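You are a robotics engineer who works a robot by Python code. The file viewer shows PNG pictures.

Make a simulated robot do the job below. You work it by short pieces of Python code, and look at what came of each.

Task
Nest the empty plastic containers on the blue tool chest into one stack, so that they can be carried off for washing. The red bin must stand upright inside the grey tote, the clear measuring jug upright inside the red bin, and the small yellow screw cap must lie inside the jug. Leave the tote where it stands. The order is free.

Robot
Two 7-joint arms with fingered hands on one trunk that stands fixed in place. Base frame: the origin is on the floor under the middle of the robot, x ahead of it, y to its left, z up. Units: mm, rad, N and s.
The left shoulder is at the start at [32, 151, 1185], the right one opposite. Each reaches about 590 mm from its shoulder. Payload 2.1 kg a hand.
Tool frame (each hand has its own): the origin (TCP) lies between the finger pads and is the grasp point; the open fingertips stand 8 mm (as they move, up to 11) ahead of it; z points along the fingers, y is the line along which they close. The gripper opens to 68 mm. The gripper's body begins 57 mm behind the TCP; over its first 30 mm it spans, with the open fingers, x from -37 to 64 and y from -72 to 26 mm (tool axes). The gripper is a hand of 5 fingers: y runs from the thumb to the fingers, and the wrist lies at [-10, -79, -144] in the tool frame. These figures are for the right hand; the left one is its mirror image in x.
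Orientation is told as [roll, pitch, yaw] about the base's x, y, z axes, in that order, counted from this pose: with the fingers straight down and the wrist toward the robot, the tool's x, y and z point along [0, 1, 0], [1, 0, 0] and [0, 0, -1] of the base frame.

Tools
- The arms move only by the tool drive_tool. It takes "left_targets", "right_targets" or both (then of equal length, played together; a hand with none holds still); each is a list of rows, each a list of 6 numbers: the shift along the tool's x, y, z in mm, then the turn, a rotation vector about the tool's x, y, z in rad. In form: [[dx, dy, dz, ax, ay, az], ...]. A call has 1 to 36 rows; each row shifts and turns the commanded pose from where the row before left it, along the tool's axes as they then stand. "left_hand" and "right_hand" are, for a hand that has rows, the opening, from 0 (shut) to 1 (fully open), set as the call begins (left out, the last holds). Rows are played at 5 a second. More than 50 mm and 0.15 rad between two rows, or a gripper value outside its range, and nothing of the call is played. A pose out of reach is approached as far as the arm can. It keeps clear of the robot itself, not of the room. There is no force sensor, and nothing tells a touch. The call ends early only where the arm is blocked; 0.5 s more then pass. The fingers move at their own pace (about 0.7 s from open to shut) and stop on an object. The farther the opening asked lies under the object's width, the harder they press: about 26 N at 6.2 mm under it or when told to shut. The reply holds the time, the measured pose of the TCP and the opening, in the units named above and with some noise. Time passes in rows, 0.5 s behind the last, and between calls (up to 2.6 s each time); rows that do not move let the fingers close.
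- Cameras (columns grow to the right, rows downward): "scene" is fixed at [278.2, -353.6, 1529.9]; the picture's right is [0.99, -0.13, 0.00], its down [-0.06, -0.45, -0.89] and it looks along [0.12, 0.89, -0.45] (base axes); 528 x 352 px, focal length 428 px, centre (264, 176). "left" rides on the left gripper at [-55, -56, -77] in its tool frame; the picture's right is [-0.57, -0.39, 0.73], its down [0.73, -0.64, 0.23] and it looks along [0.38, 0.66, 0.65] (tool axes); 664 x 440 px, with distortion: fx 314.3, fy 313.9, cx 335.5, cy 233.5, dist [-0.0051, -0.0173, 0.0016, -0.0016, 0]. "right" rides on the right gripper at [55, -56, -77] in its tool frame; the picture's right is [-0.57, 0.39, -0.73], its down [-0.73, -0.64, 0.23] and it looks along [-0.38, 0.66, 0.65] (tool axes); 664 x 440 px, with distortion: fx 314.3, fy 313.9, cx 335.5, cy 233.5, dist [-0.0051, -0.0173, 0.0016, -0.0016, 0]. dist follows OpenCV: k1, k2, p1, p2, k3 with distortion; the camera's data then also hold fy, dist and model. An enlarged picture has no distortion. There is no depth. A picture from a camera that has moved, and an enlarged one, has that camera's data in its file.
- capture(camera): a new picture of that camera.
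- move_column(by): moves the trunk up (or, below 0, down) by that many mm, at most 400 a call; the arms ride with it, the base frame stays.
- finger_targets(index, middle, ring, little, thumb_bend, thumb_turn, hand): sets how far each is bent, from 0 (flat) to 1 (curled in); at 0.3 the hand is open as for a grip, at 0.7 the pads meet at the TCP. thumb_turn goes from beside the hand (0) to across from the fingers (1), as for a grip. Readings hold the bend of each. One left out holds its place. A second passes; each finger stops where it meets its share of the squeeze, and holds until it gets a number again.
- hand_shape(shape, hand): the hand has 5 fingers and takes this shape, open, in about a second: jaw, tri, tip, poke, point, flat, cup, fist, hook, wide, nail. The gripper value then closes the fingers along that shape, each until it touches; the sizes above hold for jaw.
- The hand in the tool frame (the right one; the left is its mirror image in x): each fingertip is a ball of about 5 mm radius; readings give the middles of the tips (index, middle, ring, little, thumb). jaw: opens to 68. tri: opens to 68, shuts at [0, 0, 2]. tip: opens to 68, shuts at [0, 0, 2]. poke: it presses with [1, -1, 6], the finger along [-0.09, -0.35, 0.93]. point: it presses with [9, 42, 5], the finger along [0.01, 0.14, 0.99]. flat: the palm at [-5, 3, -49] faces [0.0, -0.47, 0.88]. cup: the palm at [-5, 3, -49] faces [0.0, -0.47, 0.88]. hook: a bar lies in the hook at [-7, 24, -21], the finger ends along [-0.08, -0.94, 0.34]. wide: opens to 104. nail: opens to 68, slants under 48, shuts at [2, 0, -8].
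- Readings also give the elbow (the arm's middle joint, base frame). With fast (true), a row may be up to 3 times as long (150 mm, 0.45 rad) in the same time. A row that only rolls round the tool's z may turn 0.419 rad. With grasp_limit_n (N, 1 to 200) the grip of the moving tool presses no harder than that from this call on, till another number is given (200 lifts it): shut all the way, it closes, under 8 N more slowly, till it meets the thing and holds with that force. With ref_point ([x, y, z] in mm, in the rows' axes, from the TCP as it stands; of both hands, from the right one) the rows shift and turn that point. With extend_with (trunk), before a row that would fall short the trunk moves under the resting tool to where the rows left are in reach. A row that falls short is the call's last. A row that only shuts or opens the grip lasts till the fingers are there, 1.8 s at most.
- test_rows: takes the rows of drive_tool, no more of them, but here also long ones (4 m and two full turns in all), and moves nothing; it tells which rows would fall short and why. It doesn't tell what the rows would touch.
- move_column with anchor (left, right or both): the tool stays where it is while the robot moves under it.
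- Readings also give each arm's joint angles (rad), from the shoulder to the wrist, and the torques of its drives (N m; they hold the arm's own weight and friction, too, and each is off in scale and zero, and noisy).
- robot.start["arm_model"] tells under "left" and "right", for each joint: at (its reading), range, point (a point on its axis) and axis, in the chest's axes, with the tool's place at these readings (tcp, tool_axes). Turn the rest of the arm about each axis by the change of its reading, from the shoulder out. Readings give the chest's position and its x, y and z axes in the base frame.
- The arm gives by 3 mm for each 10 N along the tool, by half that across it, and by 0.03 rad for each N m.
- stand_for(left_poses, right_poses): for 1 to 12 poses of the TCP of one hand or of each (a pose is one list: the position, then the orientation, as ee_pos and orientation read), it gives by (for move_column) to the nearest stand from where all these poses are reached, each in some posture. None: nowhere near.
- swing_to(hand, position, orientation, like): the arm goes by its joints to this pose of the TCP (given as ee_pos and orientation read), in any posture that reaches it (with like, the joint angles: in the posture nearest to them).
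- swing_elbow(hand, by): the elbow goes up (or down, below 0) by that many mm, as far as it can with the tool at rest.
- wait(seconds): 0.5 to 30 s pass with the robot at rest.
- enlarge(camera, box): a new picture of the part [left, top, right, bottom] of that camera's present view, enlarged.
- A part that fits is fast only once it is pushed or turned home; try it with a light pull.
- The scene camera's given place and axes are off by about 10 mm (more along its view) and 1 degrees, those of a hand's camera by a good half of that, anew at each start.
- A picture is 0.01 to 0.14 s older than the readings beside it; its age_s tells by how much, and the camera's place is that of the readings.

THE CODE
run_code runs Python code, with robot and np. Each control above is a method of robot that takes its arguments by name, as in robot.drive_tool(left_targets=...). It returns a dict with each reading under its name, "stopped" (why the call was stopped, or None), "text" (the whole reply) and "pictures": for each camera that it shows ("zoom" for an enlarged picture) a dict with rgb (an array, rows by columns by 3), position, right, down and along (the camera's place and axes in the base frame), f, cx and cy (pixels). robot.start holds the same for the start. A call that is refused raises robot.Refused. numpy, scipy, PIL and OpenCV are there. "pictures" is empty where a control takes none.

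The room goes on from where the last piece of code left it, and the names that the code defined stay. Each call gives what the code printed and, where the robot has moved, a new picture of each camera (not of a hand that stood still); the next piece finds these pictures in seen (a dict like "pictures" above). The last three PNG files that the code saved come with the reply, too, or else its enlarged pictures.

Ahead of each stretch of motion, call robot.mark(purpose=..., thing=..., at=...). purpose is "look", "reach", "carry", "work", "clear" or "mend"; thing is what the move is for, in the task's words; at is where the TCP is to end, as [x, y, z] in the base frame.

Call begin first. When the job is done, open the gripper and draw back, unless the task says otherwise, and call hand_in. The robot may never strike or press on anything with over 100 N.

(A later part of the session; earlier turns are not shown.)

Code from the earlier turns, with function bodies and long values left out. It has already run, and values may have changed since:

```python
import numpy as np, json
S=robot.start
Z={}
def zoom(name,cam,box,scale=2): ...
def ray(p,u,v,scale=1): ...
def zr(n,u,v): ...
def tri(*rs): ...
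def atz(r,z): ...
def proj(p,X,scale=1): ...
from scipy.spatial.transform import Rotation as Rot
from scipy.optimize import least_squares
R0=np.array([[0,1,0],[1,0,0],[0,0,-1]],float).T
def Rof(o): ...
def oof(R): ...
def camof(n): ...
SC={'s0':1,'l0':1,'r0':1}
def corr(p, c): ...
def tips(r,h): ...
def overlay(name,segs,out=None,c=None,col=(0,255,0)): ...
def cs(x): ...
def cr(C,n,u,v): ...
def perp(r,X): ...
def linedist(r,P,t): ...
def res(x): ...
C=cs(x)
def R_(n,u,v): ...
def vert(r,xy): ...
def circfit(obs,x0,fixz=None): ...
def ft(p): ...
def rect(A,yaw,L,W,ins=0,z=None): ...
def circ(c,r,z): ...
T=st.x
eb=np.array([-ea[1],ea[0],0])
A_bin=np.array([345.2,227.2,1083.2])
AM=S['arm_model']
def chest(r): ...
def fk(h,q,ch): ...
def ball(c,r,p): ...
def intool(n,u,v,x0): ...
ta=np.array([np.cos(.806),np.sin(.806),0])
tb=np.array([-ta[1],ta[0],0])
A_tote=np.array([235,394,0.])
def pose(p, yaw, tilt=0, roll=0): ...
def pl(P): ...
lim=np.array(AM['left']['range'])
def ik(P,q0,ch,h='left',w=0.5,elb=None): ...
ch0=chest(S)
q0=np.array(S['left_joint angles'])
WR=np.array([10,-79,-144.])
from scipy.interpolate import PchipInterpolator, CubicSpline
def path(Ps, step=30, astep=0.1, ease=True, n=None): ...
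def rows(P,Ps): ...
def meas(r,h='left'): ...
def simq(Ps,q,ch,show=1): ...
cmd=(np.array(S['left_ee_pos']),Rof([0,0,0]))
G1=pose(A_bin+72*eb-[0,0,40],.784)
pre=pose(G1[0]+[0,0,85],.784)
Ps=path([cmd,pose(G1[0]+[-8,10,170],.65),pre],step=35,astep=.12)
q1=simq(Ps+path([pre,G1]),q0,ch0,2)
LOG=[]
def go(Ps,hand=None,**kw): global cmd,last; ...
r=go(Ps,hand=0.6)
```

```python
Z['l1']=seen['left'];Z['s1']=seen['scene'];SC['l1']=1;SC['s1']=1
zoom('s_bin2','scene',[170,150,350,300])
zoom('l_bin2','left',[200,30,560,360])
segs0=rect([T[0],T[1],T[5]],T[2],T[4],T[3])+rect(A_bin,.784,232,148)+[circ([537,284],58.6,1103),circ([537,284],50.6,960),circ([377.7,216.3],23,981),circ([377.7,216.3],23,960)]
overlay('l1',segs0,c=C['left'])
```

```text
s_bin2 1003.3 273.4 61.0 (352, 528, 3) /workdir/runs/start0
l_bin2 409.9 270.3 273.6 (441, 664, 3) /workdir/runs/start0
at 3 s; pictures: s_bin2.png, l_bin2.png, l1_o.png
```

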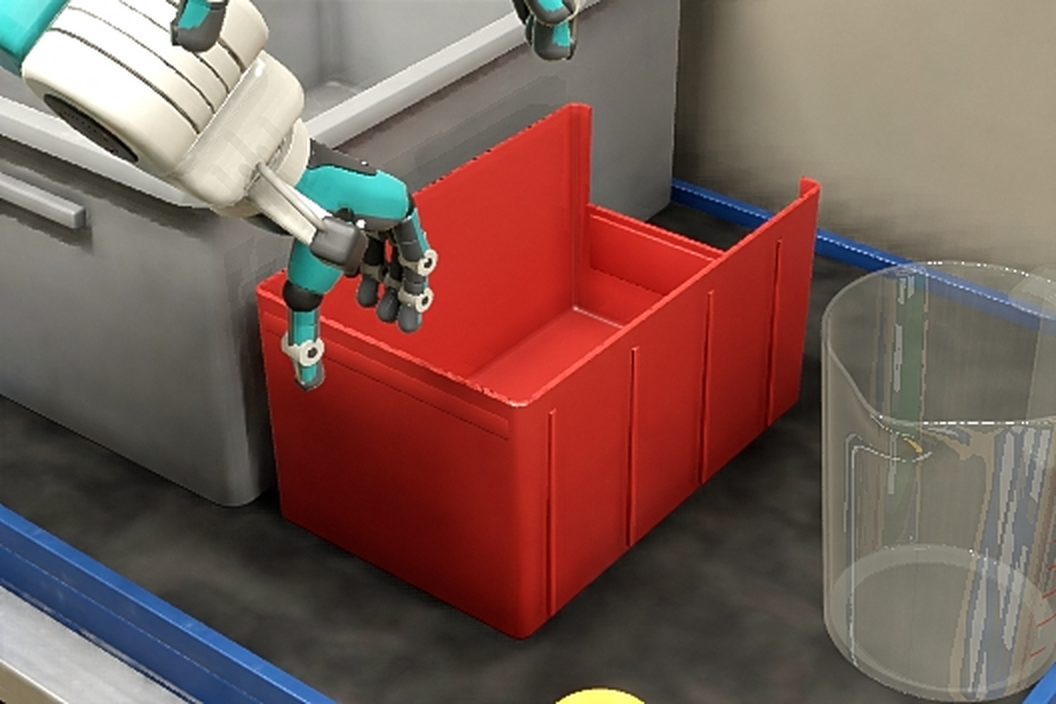

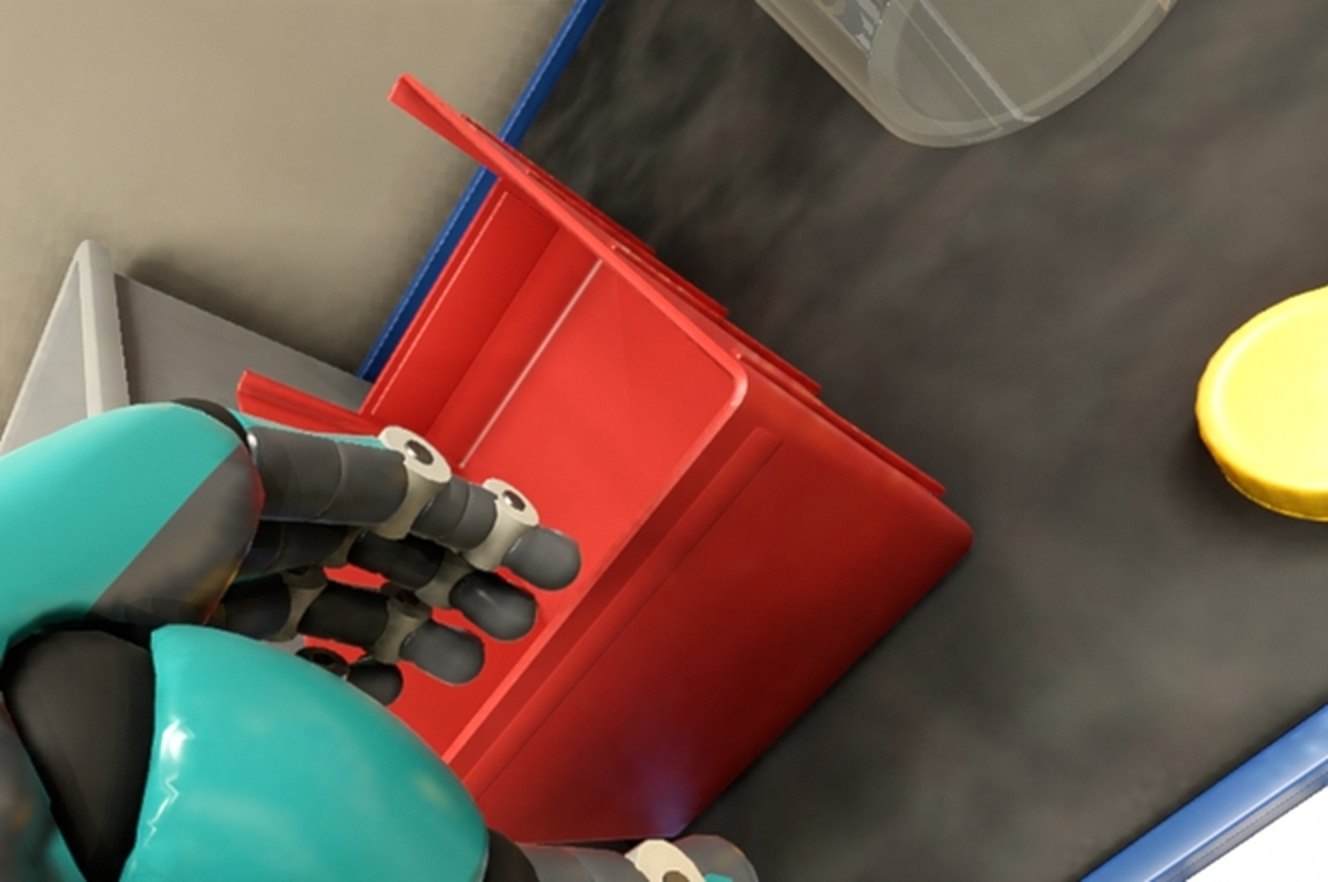

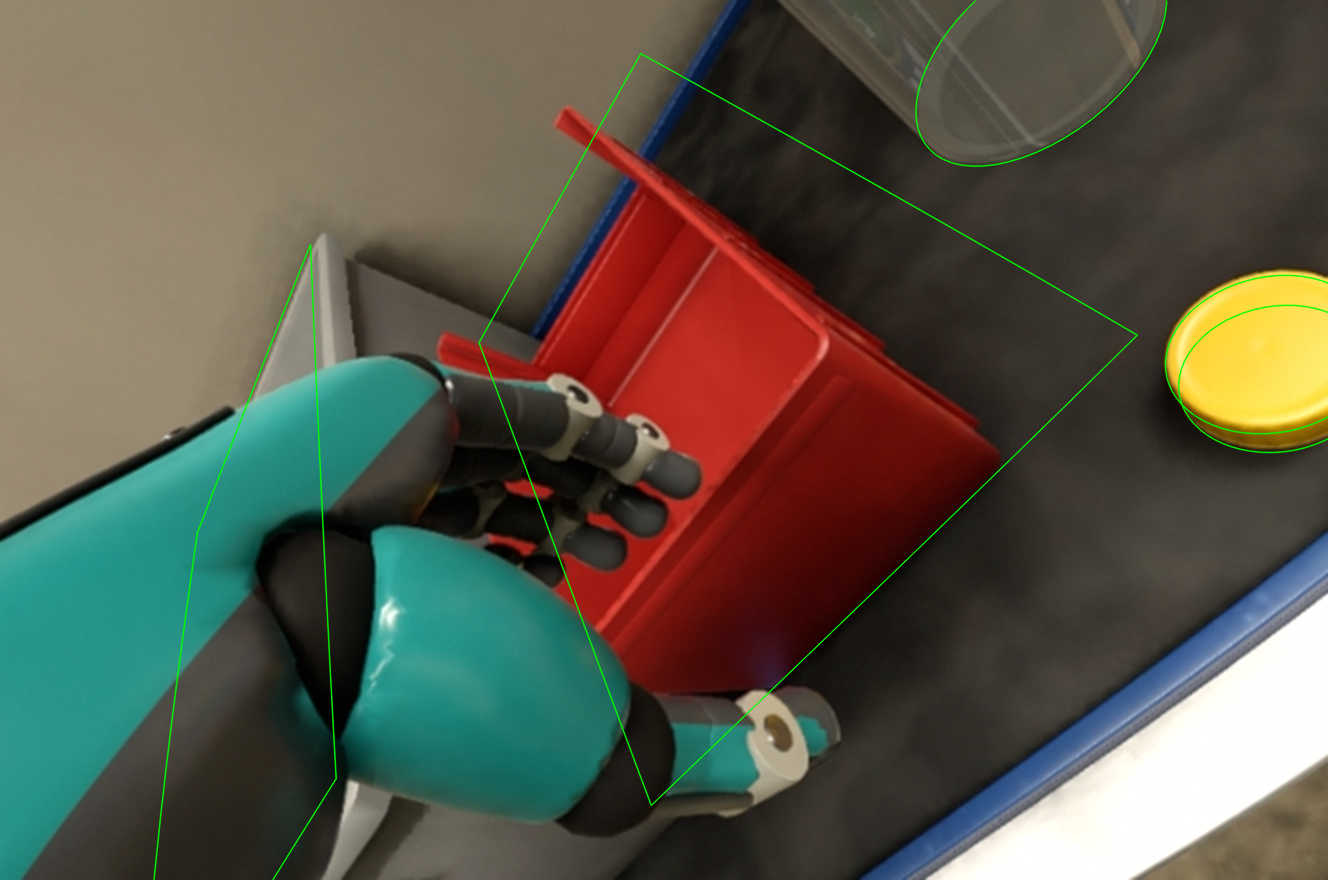

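```python
binl2={'R':[('s_bin2',560,373),('s_bin2',700,270),('s_bin2',790,204),('l_bin2',480,141),('l_bin2',600,247),('l_bin2',700,338)],
'L':[('s_bin2',430,187),('s_bin2',500,146),('s_bin2',555,112),('s_bin2',272,280)],
'N':[('s_bin2',350,326),('s_bin2',420,360),('s_bin2',490,393),('l_bin2',700,448),('l_bin2',600,570),('l_bin2',460,742)]}
def fb(p,obs=binl2):
    ax,ay,yaw,zt=p; W=147.8; a=np.array([np.cos(yaw),np.sin(yaw),0]); b=np.array([-a[1],a[0],0]); A=np.array([ax,ay,zt]); r=[]
    for s,(P,t) in {'R':(A,a),'L':(A+W*b,a),'N':(A,b)}.items():
        for o in obs[s]: r.append(linedist(R_(*o),P,t))
    return r
sb=least_squares(fb,[360,300,.78,1083]); print(sb.x,np.round(sb.fun,1))
A2=np.array([sb.x[0],sb.x[1],sb.x[3]]); y2=sb.x[2]; ea2=np.array([np.cos(y2),np.sin(y2),0]); eb2=np.array([-ea2[1],ea2[0],0])
print('shift',A2-A_bin)
for nm,X in {'nr':A2,'nl':A2+148*eb2,'fl':A2+148*eb2+232*ea2}.items(): print(nm,X,'tote a,b',(X-A_tote)@ta,(X-A_tote)@tb)
# tote flange
print('flange far tip',tri(R_('l_bin2',92,240),R_('s_tote',938,143)))
for o in [('l_tote',300,358),('l_tote',600,403),('l_tote',760,426)]: X=atz(R_(*o),1140); print((X-A_tote)@ta,(X-A_tote)@tb)
for o in [('l_tote',872,560),('l_tote',879,800)]: X=atz(R_(*o),1140); print((X-A_tote)@ta,(X-A_tote)@tb)
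segs=rect([T[0],T[1],T[5]],T[2],T[4],T[3],-14)+rect(A2,y2,232,147.8)
overlay('s_bin2',segs,c=C['scene']); overlay('l_bin2',segs,c=C['left'])
Z['s_tote2']=robot.enlarge(camera='scene',box=[90,100,315,260])['pictures']['zoom']
overlay('s_tote2',rect([T[0],T[1],T[5]],T[2],T[4],T[3])+segs,c=C['scene'])
```

```text
[ 356.241  286.918    0.786 1085.242] [ 1.5  1.2  1.   0.1 -0.4 -0.3 -1.  -1.  -0.3 -1.1 -1.6 -0.3  0.6  0.4
  0.3  0.4]
shift [11.041 59.718  2.042]
nr [ 356.241  286.918 1085.242] tote a,b 6.684139615923822 -161.62088256614496
nl [ 251.538  391.518 1085.242] tote a,b 9.660333176714143 -13.65081034919729
fl [ 415.506  555.648 1085.242] tote a,b 241.6134193546321 -18.316194849895663
flange far tip (array([ 504.109,  669.902, 1134.053]), [4.6, 4.6])
210.84567672119118 -11.931103716298527
65.8878005987742 -12.095756674642827
15.084131334626713 -12.435530896125586
-13.292309979958247 17.352894242759465
-13.822749804786561 73.57594644184597
at 3 s; pictures: s_bin2_o.png, l_bin2_o.png, s_tote2_o.png
```

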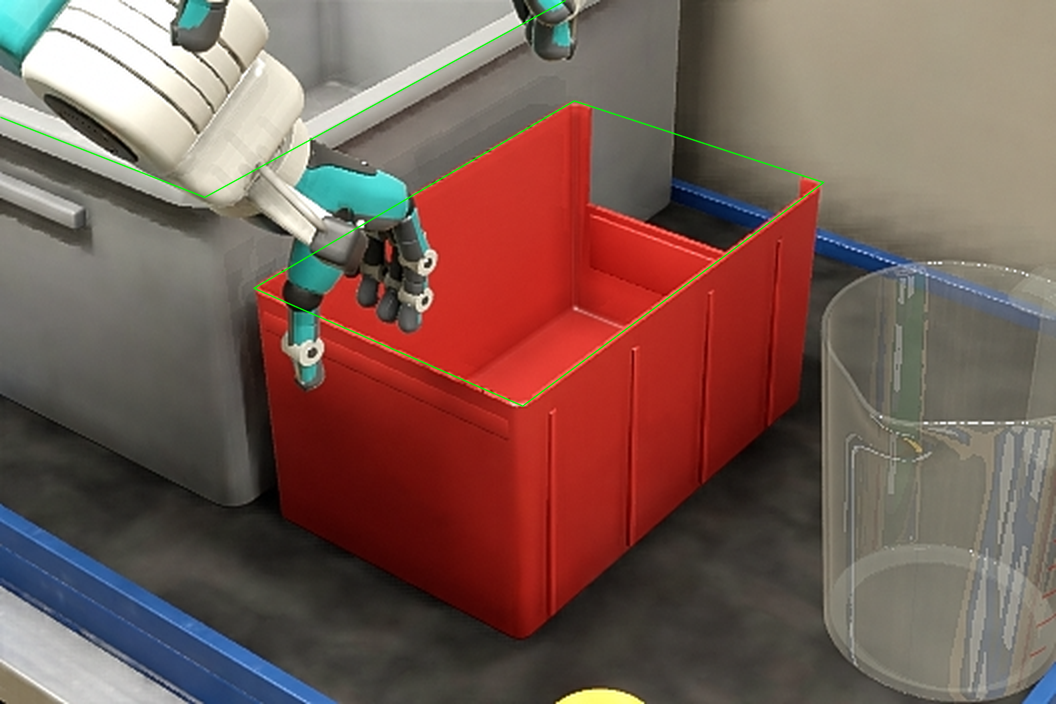

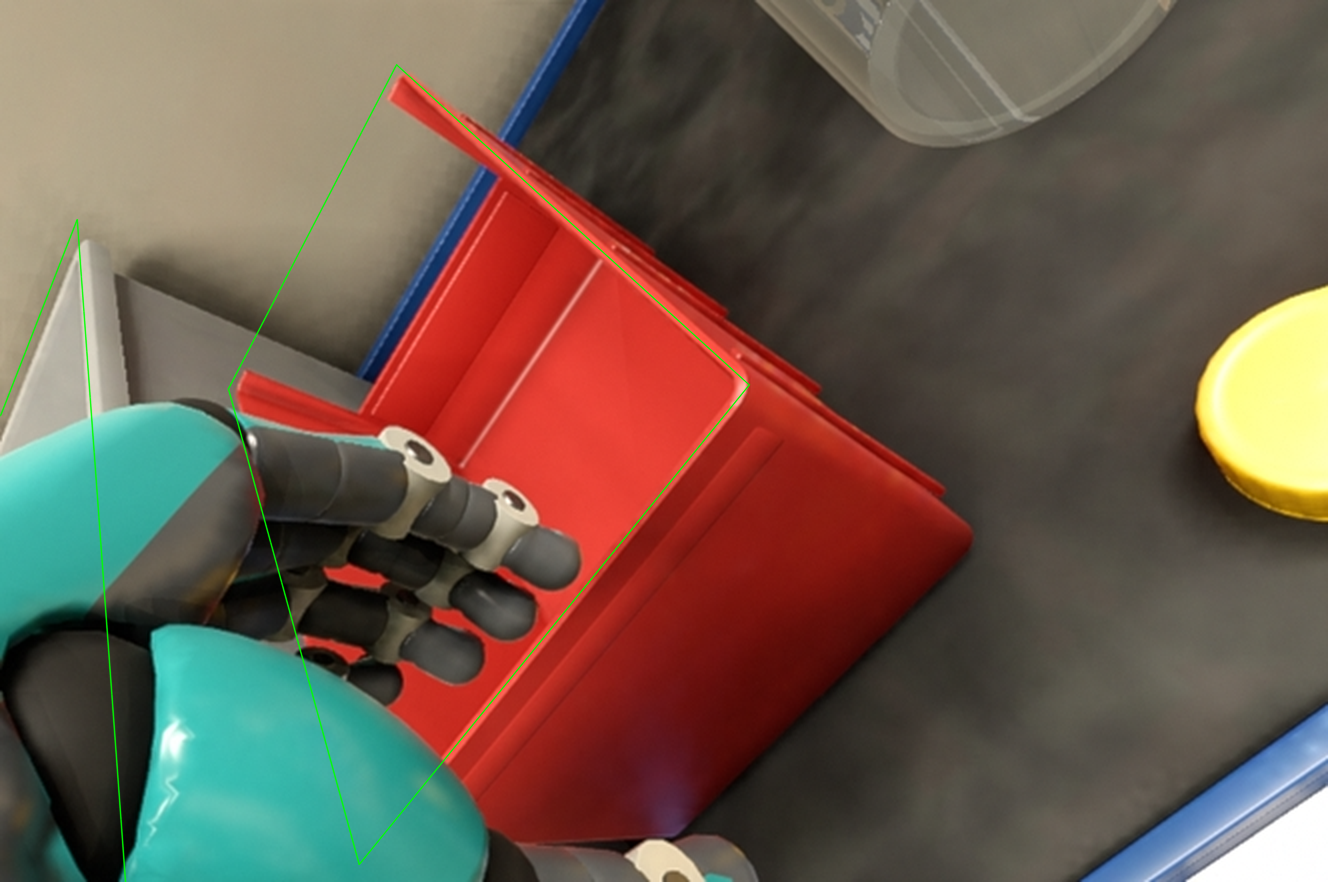

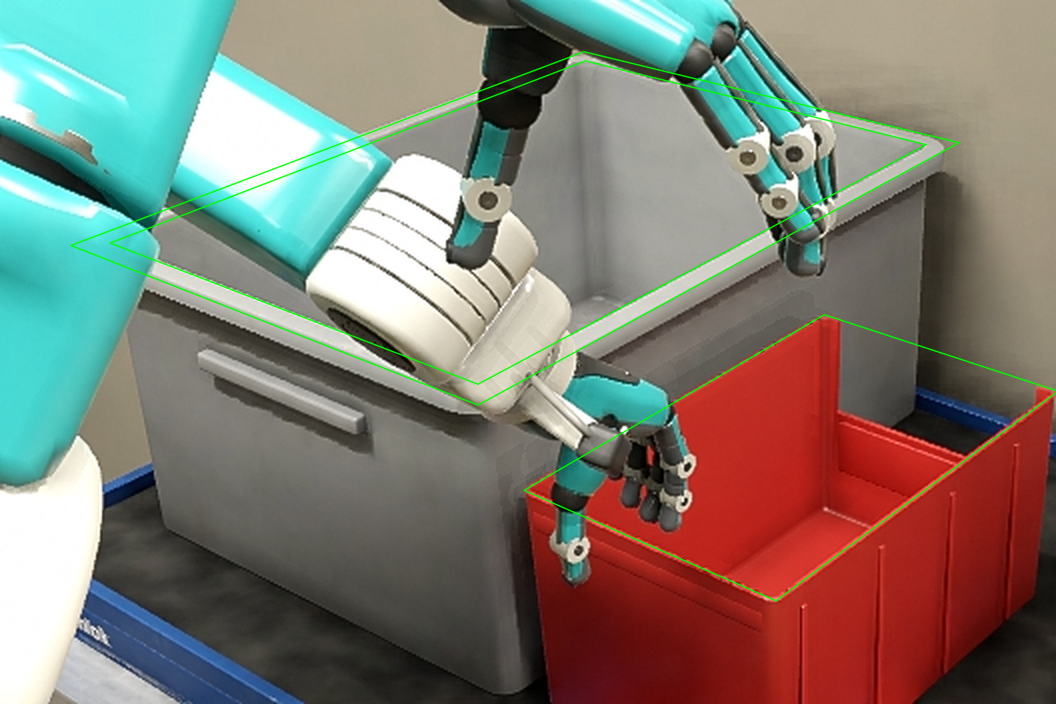

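```python
zoom('s_lh','scene',[185,160,260,240])
pm,Rm=meas(last)
def tl(X): return Rm.T@(X-pm)
def inpl(n,u,v,x0):
    o,d=R_(n,u,v); o=Rm.T@(o-pm); d=Rm.T@d; return o+d*(x0-o[0])/d[0]
print('thumb IP',tl(tri(R_('s_bin2',310,351),R_('l1',388,367))[0]))
print('thumb MCP',tl(tri(R_('s_bin2',302,294),R_('l1',312,378))[0]))
print('index PIP',tl(tri(R_('s_bin2',428,262),R_('l_bin2',419,451))[0]))
print('index DIP',tl(tri(R_('s_bin2',426,300),R_('l_bin2',513,499))[0]))
print('index tip',tl(tri(R_('s_bin2',409,320),R_('l_bin2',548,560))[0]))
# grid of the tool's x=0 plane in the left camera
pc=corr(Z['l1'],C['left'])
segs=[[pm+Rm@[0,y,-60],pm+Rm@[0,y,10]] for y in range(-30,31,10)]+[[pm+Rm@[0,-30,z],pm+Rm@[0,30,z]] for z in range(-60,11,10)]
overlay('l1',segs,c=C['left']); overlay('s_lh',segs,c=C['scene'])
```

```text
s_lh 1881.2 446.6 70.4 (352, 528, 3) /workdir/runs/start0
thumb IP [ -3.978 -27.667 -10.641]
thumb MCP [  0.958 -25.466 -30.829]
index PIP [-14.709  23.68  -27.719]
index DIP [-12.828  23.936 -11.032]
index tip [-7.451 20.288 -2.254]
at 3 s; pictures: s_lh.png, l1_o.png, s_lh_o.png
```

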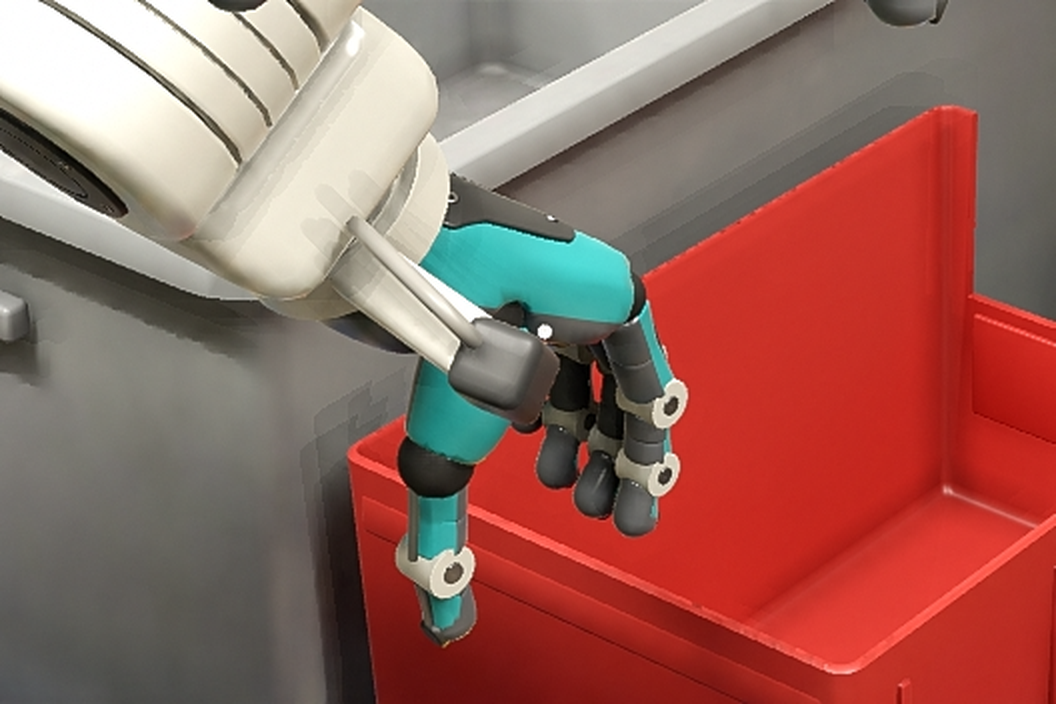

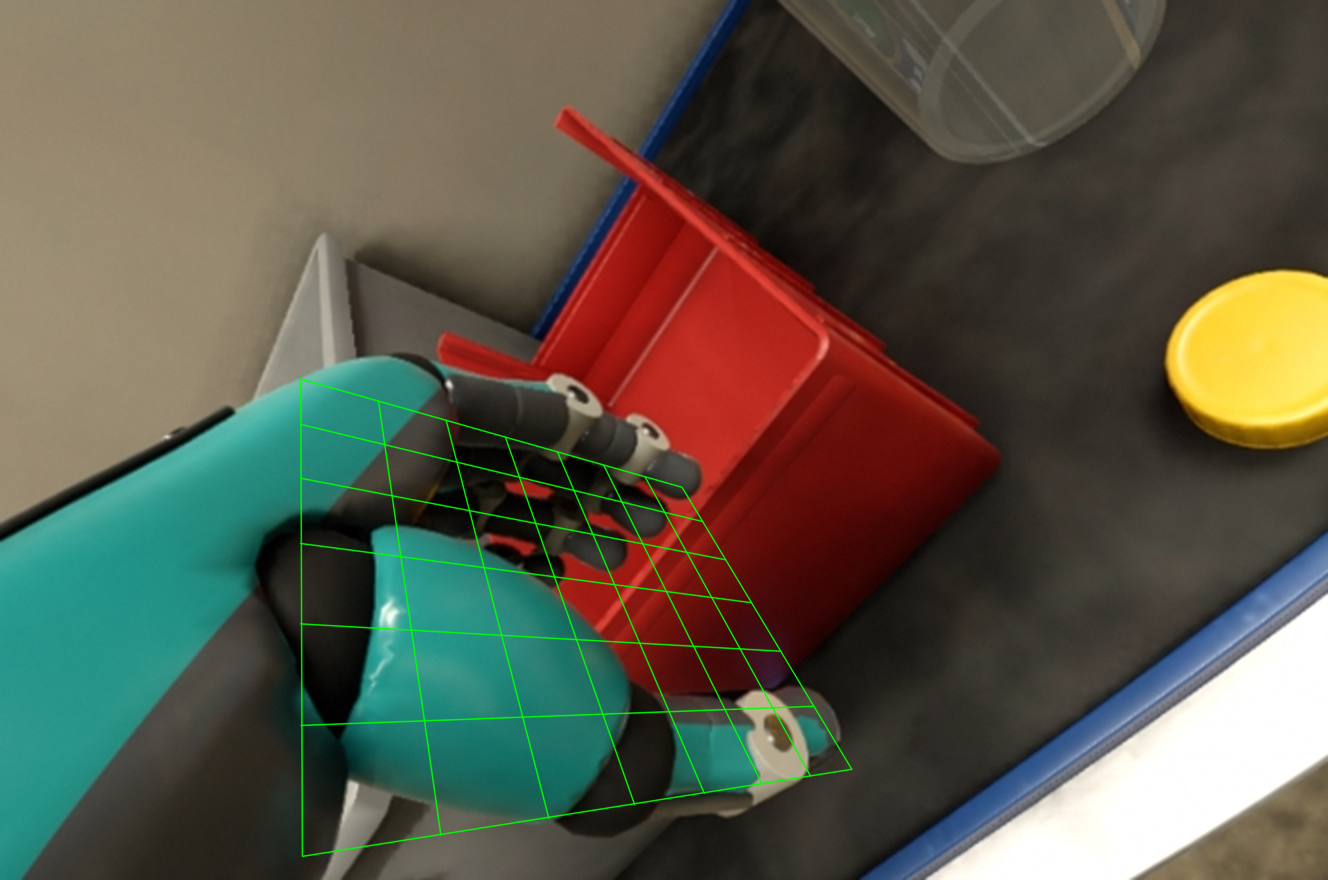

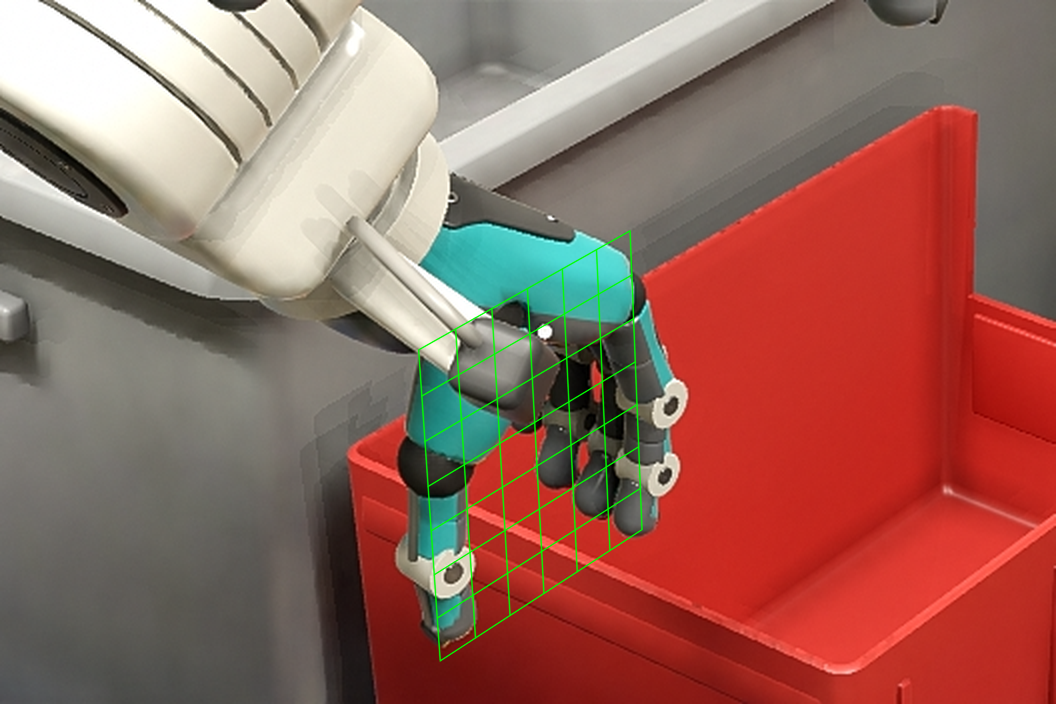

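```python
g=A2+73*eb2+1.0*ea2; g[2]=1042
G1=pose(g,y2)
Ps=path([cmd,pose(g+[-2,-12,78],y2),pose(g+[0,0,52],y2),G1],step=25)
print(np.array([p for p,R in Ps]))
robot.mark(purpose='reach',thing='red bin',at=[float(a) for a in g])
r=go(Ps)
Z['l2']=robot.capture(camera='left')['pictures']['left'];SC['l2']=1
overlay('l2',rect(A2,y2,232,147.8)+[[cmd[0]]],c=C['left'])
zoom('s_g1','scene',[180,170,300,270])
```

```text
[[ 295.746  285.655 1128.074]
 [ 298.501  300.561 1126.963]
 [ 302.293  321.426 1122.474]
 [ 304.765  335.942 1107.758]
 [ 305.304  339.219 1086.523]
 [ 305.304  339.219 1064.804]
 [ 305.304  339.219 1049.601]
 [ 305.304  339.219 1042.   ]]
t 5.3 stopped None pos [ 303.3  337.6 1041.3] ori [0.    0.004 0.789] err [-2.004 -1.619 -0.7  ] [-0.003  0.003  0.003] open 41.9
 q [-0.01, 1.995, -0.199, 2.147, 1.082, -1.051, 1.63] elb [62.9, 354.9, 1268.0] chest [16.1, 2.1, 1185.8] [0.9984, -0.0001, -0.0574]
 tq [3.35, 3.83, 2.01, -0.45, -0.17, -0.04, 0.02] bend [0.46, 0.46, 0.46, 0.46, 0.44, 1.0] tips [[-4.1, 24.9, 3.3], [7.4, 25.1, 2.2], [17.8, 24.9, -0.3], [27.4, 27.2, -7.8], [0.0, -25.4, 2.4]]
s_g1 1505.0 348.5 21.1 (352, 528, 3) /workdir/runs/start0
at 5 s; pictures: scene, left, l2_o.png, s_g1.png
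```

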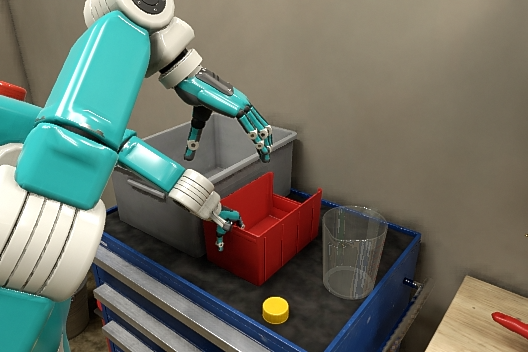

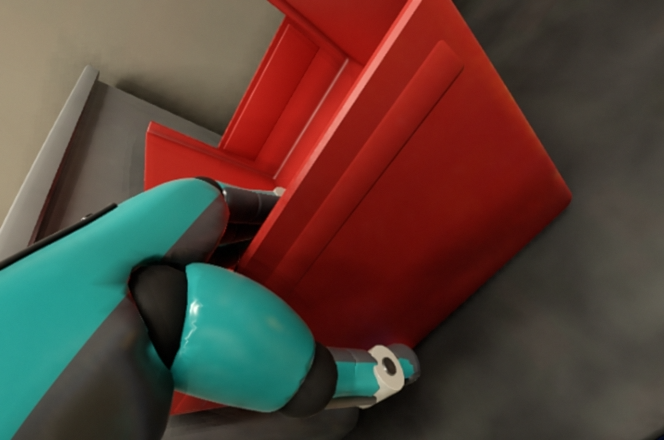

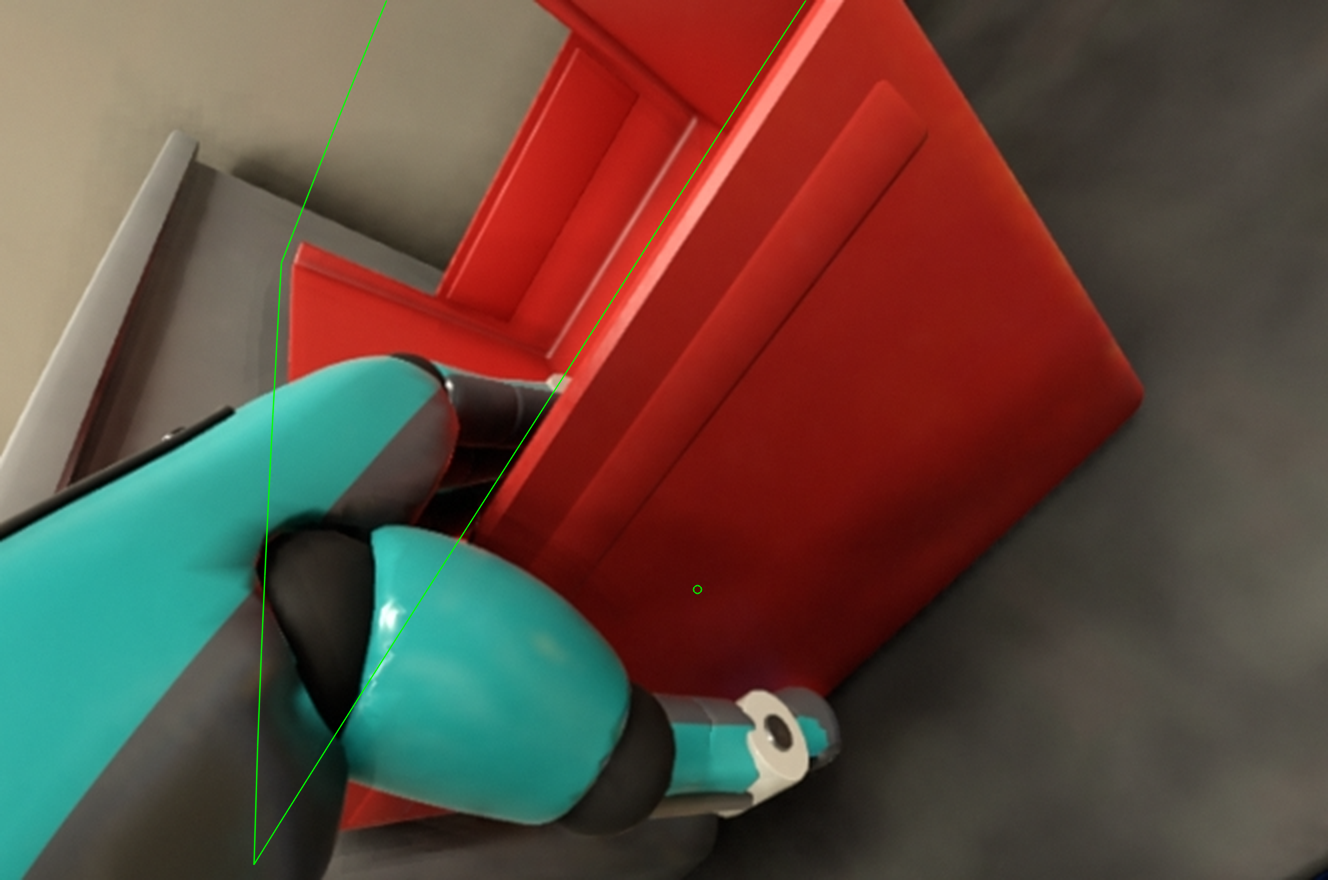

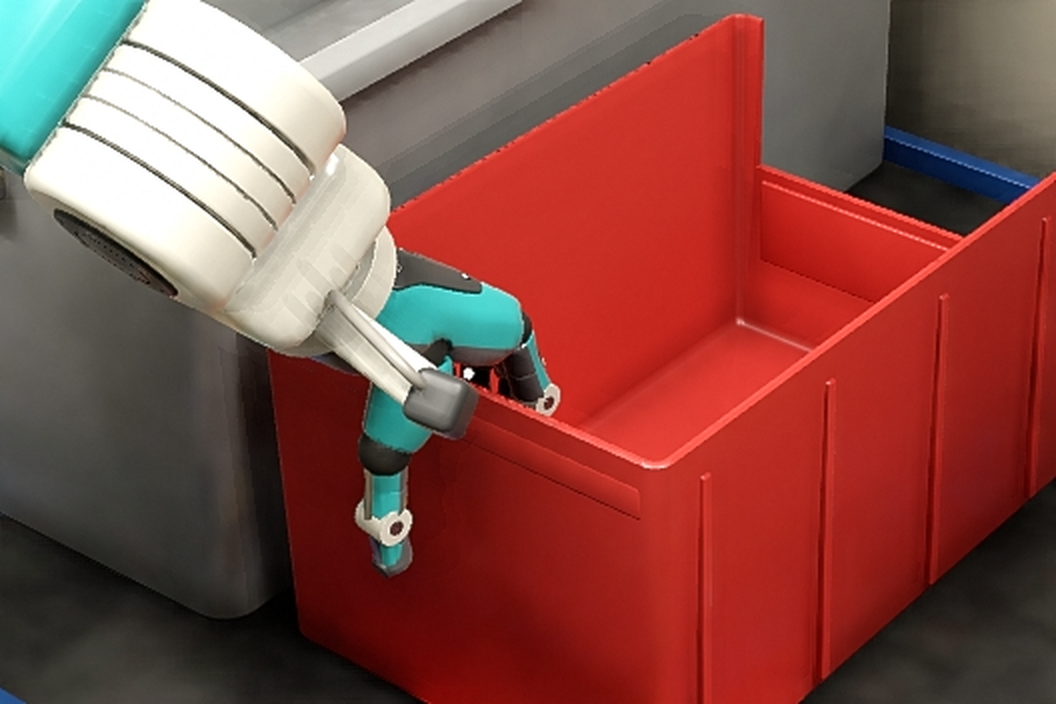

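```python
r=go([cmd],hand=0.0)
zoom('s_g2','scene',[180,170,300,270])
```

```text
t 7.2 stopped None pos [ 303.4  337.5 1041.4] ori [-0.001  0.004  0.789] err [-1.904 -1.719 -0.6  ] [-0.004  0.002  0.003] open 0.0
 q [-0.009, 1.995, -0.199, 2.147, 1.082, -1.051, 1.628] elb [61.8, 354.5, 1268.3] chest [16.2, 2.2, 1186.1] [0.9983, -0.0002, -0.0576]
 tq [2.63, 3.78, 2.12, -0.79, -0.2, -0.02, 0.05] bend [0.7, 0.71, 0.71, 0.71, 0.7, 1.0] tips [[-3.3, 1.8, 2.5], [7.3, 3.5, 1.9], [18.9, 2.8, 0.8], [29.3, 2.0, -8.4], [-0.4, -5.6, 2.2]]
s_g2 1505.0 348.5 21.1 (352, 528, 3) /workdir/runs/start0
at 7 s; pictures: scene, left, s_g2.png
```

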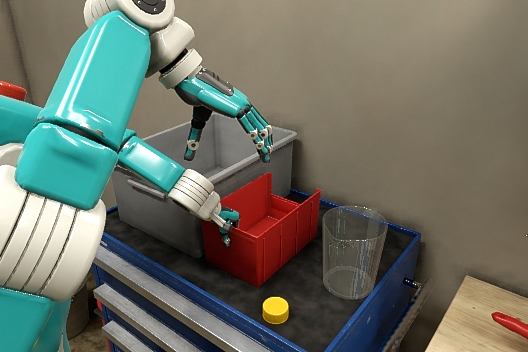

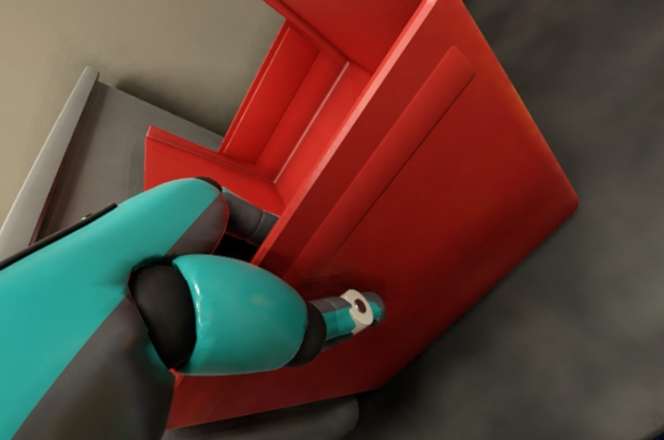

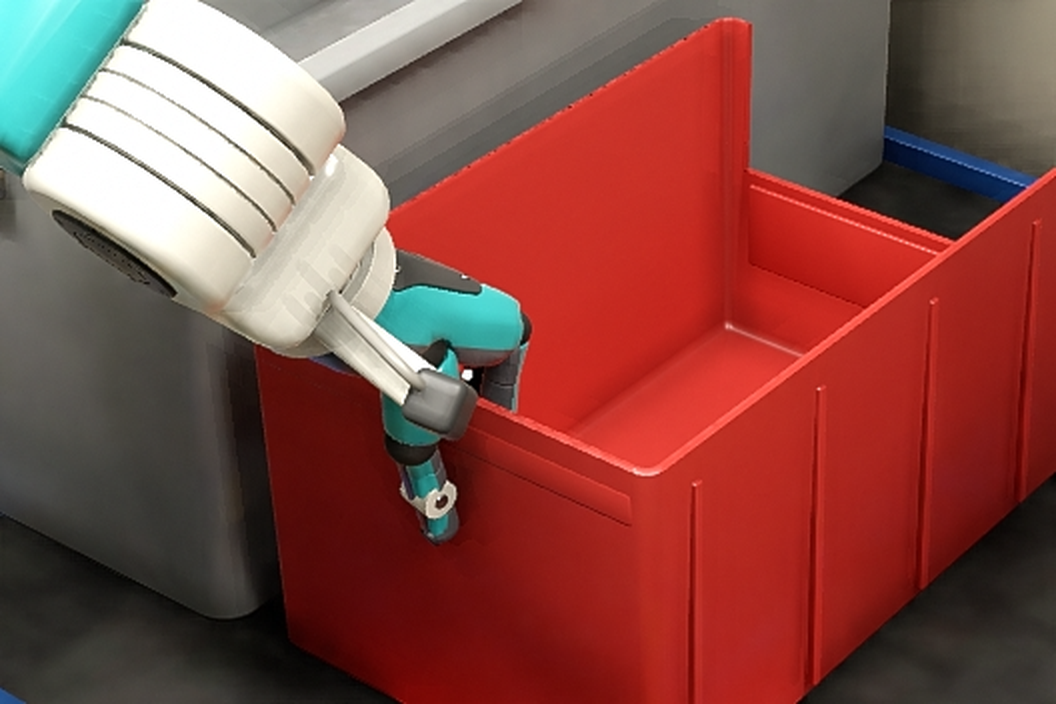

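```python
P1=pose(A_tote+105*ta+100*tb+[0,0,1046],.806)
robot.mark(purpose='carry',thing='red bin',at=[float(a) for a in P1[0]])
Ps=path([cmd,pose(g+[0,0,10]-3*eb2,y2,.08),pose(g+[0,0,28]-20*eb2,y2,.15)],step=12,astep=.06)
print(len(Ps))
r=go(Ps)
zoom('s_g3','scene',[170,140,350,300])
```

```text
6
t 8.9 stopped None pos [ 317.5  323.2 1069. ] ori [-0.005 -0.142  0.791] err [-1.953 -1.884 -1.   ] [-0.009  0.002  0.004] open 0.0
 q [-0.084, 2.037, -0.037, 2.229, 0.976, -1.169, 1.778] elb [72.1, 348.6, 1279.4] chest [16.6, 2.6, 1186.0] [0.9983, -0.0001, -0.0579]
 tq [4.44, 4.14, 2.97, -1.29, -0.59, -0.18, -0.03] bend [0.7, 0.71, 0.71, 0.72, 0.71, 0.99] tips [[-4.2, 2.9, 2.9], [7.5, 2.2, 2.0], [16.7, 1.2, -0.3], [28.9, 1.3, -8.6], [-2.4, -3.7, 2.0]]
s_g3 940.6 272.8 79.2 (352, 528, 3) /workdir/runs/start0
at 9 s; pictures: scene, left, s_g3.png
```

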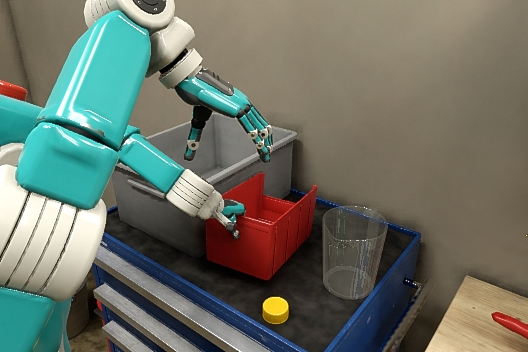

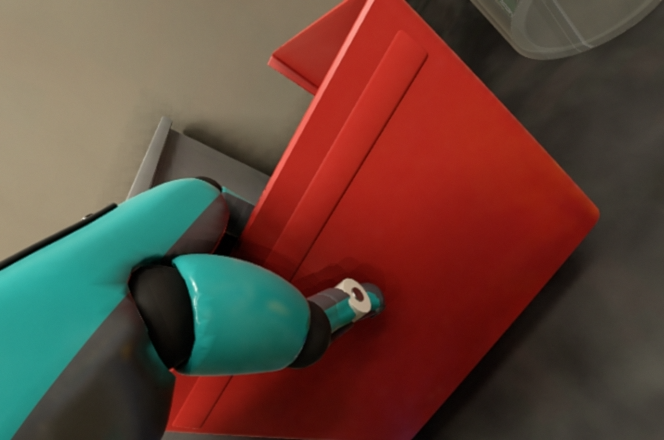

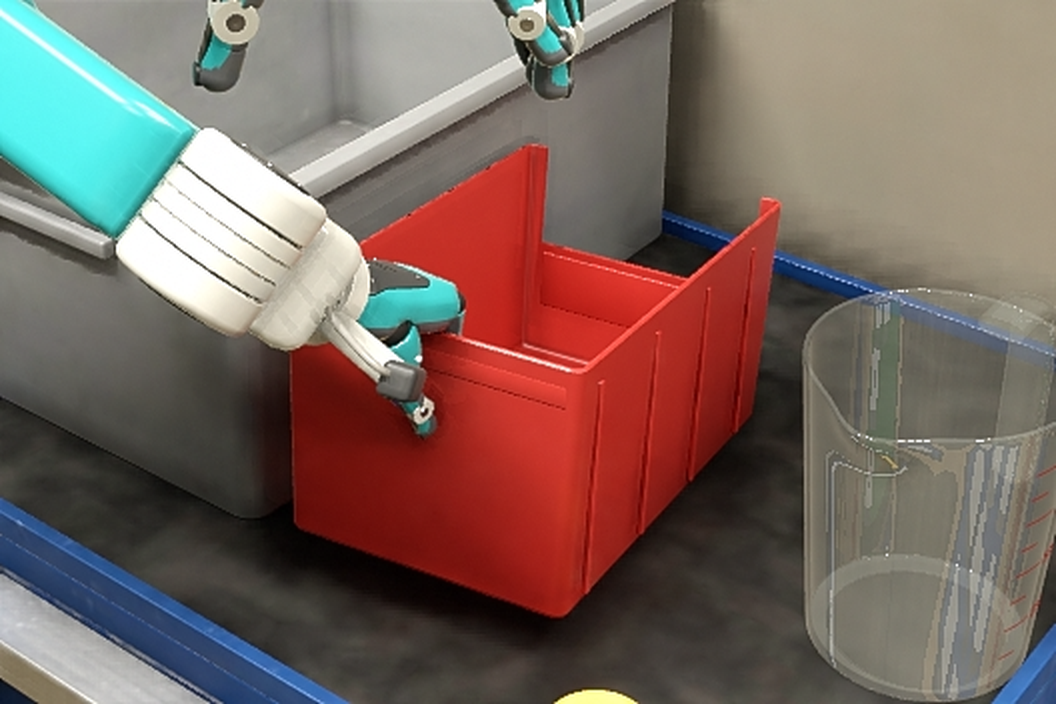

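```python
BM={'C':(232.5,137.2,0),'D':(231.8,10,0),'ifl':(222.4,137.8,-116.4),'ifr':(223,8,-116.4),'r1':(17.5,-1.5,-11),'r2':(76,-1.5,-11),'r3':(134,-1.7,-11),'r4':(193,-1.7,-11),
'r1b':(17.5,-1.5,-116.3),'r2b':(76,-1.5,-116.3),'r3b':(134,-1.7,-116.3),'r4b':(193,-1.7,-116.3),'A':(1.5,1.5,0),'B':(1.5,146.3,0),'Ab':(3,3,-121.5),'Bb':(3,145,-121.5)}
def binpose(obs,x0):
    def f(p):
        R=Rot.from_euler('xyz',p[3:]).as_matrix()
        return np.concatenate([perp(R_(n,u,v),p[:3]+R@BM[k]) for k,n,u,v in obs])
    s=least_squares(f,x0); print('pose',s.x,'res',np.round(np.linalg.norm(s.fun.reshape(-1,3),axis=1),1))
    R=Rot.from_euler('xyz',s.x[3:]).as_matrix()
    for nm,c in {'nr':(0,0,0),'nl':(0,148,0),'fl':(232,148,0),'fr':(232,0,0),'nrb':(2,2,-123),'nlb':(2,146,-123),'flb':(229,146,-123),'frb':(229,2,-123)}.items():
        X=s.x[:3]+R@c; print(nm,X,'tote',round((X-A_tote)@ta),round((X-A_tote)@tb))
    pm,Rm=meas(last); print('TCP in bin',R.T@(pm-s.x[:3]),'rel rot (bin axes)',Rot.from_matrix(R.T@Rm@R0.T).as_euler('xyz'))
    return s.x[:3],R
Z['l3']=seen['left'];SC['l3']=1
obs=[('C',546,149),('D',762,198),('ifl',522,343),('r1',602,381),('r2',659,332),('r3',708,288),('r4',754,249),('r1b',588,593),('r2b',642,533),('r3b',692,480),('r4b',737,431),('A',583,371),('Ab',560,616),('Bb',296,526)]
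obs=[(k,'s_g3',u,v) for k,u,v in obs]+[('C','l3',272,55),('Ab','l3',599,212)]
B=binpose(obs,[370,280,1110,0,0.1,.9])
```

```text
pose [ 370.136  240.374 1143.262    0.019    0.153    0.862] res [21.4 21.5 16.5  3.1  3.8 10.7 16.8  9.3  6.7  9.6 15.   5.9  9.5 13.2
 95.9 36.3]
nr [ 370.136  240.374 1143.262] tote -17 -204
nl [ 258.068  337.003 1146.002] tote -25 -56
fl [ 407.304  511.086 1110.68 ] tote 204 -43
fr [ 519.372  414.457 1107.94 ] tote 212 -191
nrb [ 355.973  230.465 1021.449] tote -34 -201
nlb [ 246.934  324.482 1024.115] tote -42 -57
flb [392.953 494.814 989.555] tote 182 -44
frb [501.993 400.796 986.889] tote 190 -188
TCP in bin [ 39.597  92.56  -70.784] rel rot (bin axes) [-0.013 -0.296 -0.068]
at 9 s; pictures: none, as the robot has not moved
```

```python
obs=[o for o in obs if not(o[0]=='C' and o[1]=='l3')]
B=binpose(obs,[370,280,1110,0,0.1,.9])
def binsegs(B):
    p,R=B; loc=rect([0,0,0],0,232,147.8)+rect([0,0,-123],0,232,147.8,2.5)
    return [p+s@R.T for s in loc]
overlay('l3',binsegs(B),c=C['left'])
print(last['left_joint torques'])
```

```text
pose [ 381.921  285.331 1109.254    0.005    0.122    0.963] res [0.9 0.2 2.1 0.7 0.4 0.7 1.3 0.4 0.4 0.7 1.2 0.3 1.6 1.2 1.1]
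nr [ 381.921  285.331 1109.254] tote 23 -181
nl [ 260.463  369.896 1109.975] tote 0 -35
fl [ 391.93   558.959 1081.768] tote 228 1
fr [ 513.389  474.393 1081.047] tote 251 -145
nrb [372.38  276.17  986.934] tote 10 -181
nlb [254.204 358.45  987.636] tote -12 -38
flb [382.839 543.438 960.037] tote 210 -3
frb [501.014 461.158 959.335] tote 233 -145
TCP in bin [ -0.751  74.311 -41.012] rel rot (bin axes) [ 0.012 -0.263 -0.175]
[4.44, 4.14, 2.97, -1.29, -0.59, -0.18, -0.03]
at 9 s; pictures: l3_o.png
```

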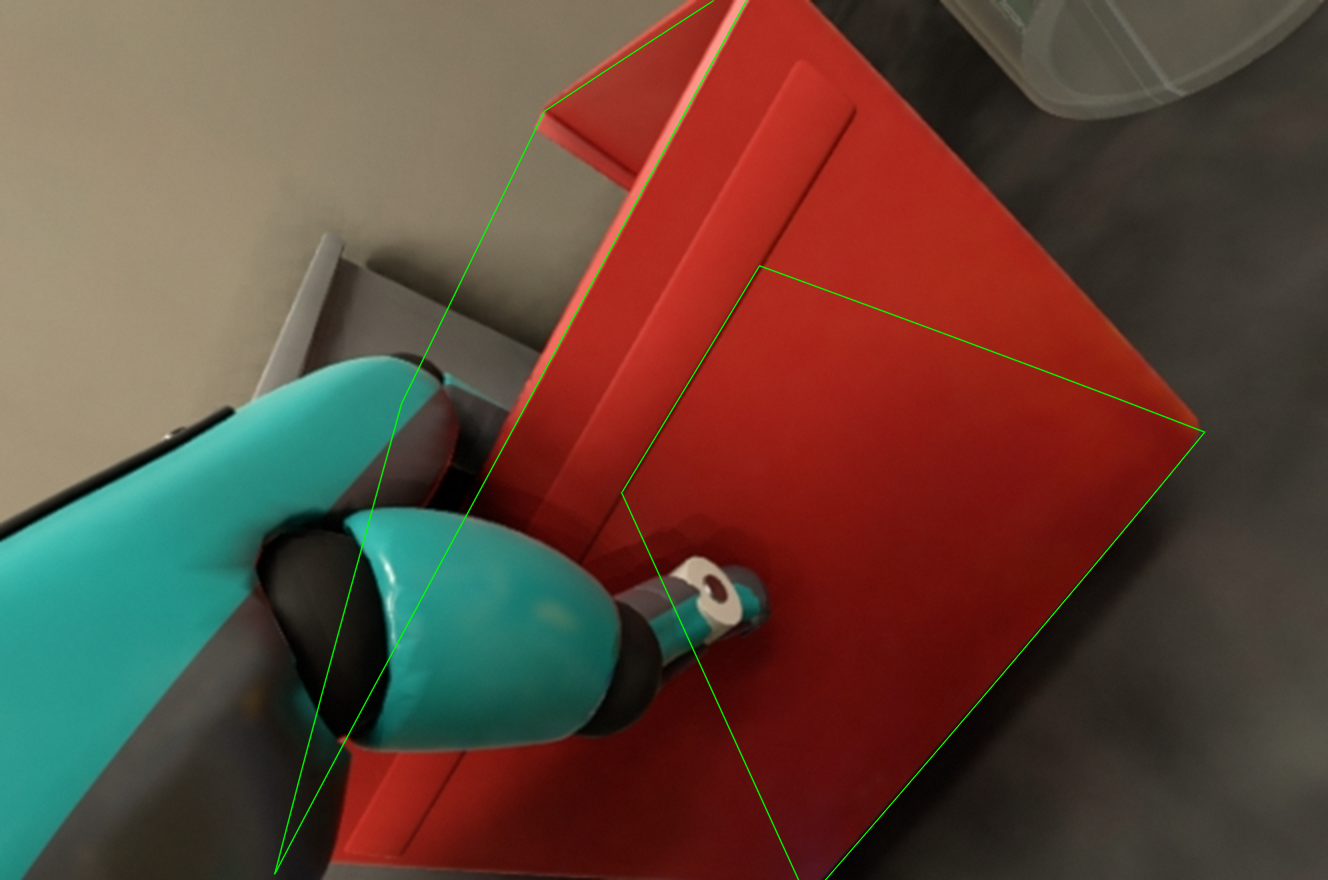

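```python
Ps=path([cmd,pose(g+[0,0,33]-22*eb2,y2-.12,.21),pose(g+[0,0,52]-25*eb2,y2-.19,.28)],step=12,astep=.06)
print(len(Ps))
r=go(Ps)
zoom('s_g4','scene',[170,130,350,290])
```

```text
7
t 10.8 stopped None pos [ 321.8  320.4 1094.6] ori [ 0.    -0.276  0.6  ] err [-1.19 -1.15  0.6 ] [-0.002  0.003  0.004] open 0.0
 q [0.147, 2.049, -0.22, 2.313, 0.833, -1.052, 1.698] elb [49.7, 345.5, 1281.6] chest [16.5, 3.4, 1186.9] [0.9983, -0.0001, -0.0575]
 tq [3.7, 4.12, 3.17, -1.32, -0.82, -0.13, 0.0] bend [0.7, 0.71, 0.72, 0.72, 0.71, 0.98] tips [[-4.2, 2.9, 2.9], [5.9, 2.4, 1.5], [16.5, 0.0, -0.2], [28.3, 1.5, -9.1], [-1.1, -4.9, 2.1]]
s_g4 940.6 272.8 101.2 (352, 528, 3) /workdir/runs/start0
at 11 s; pictures: scene, left, s_g4.png
```

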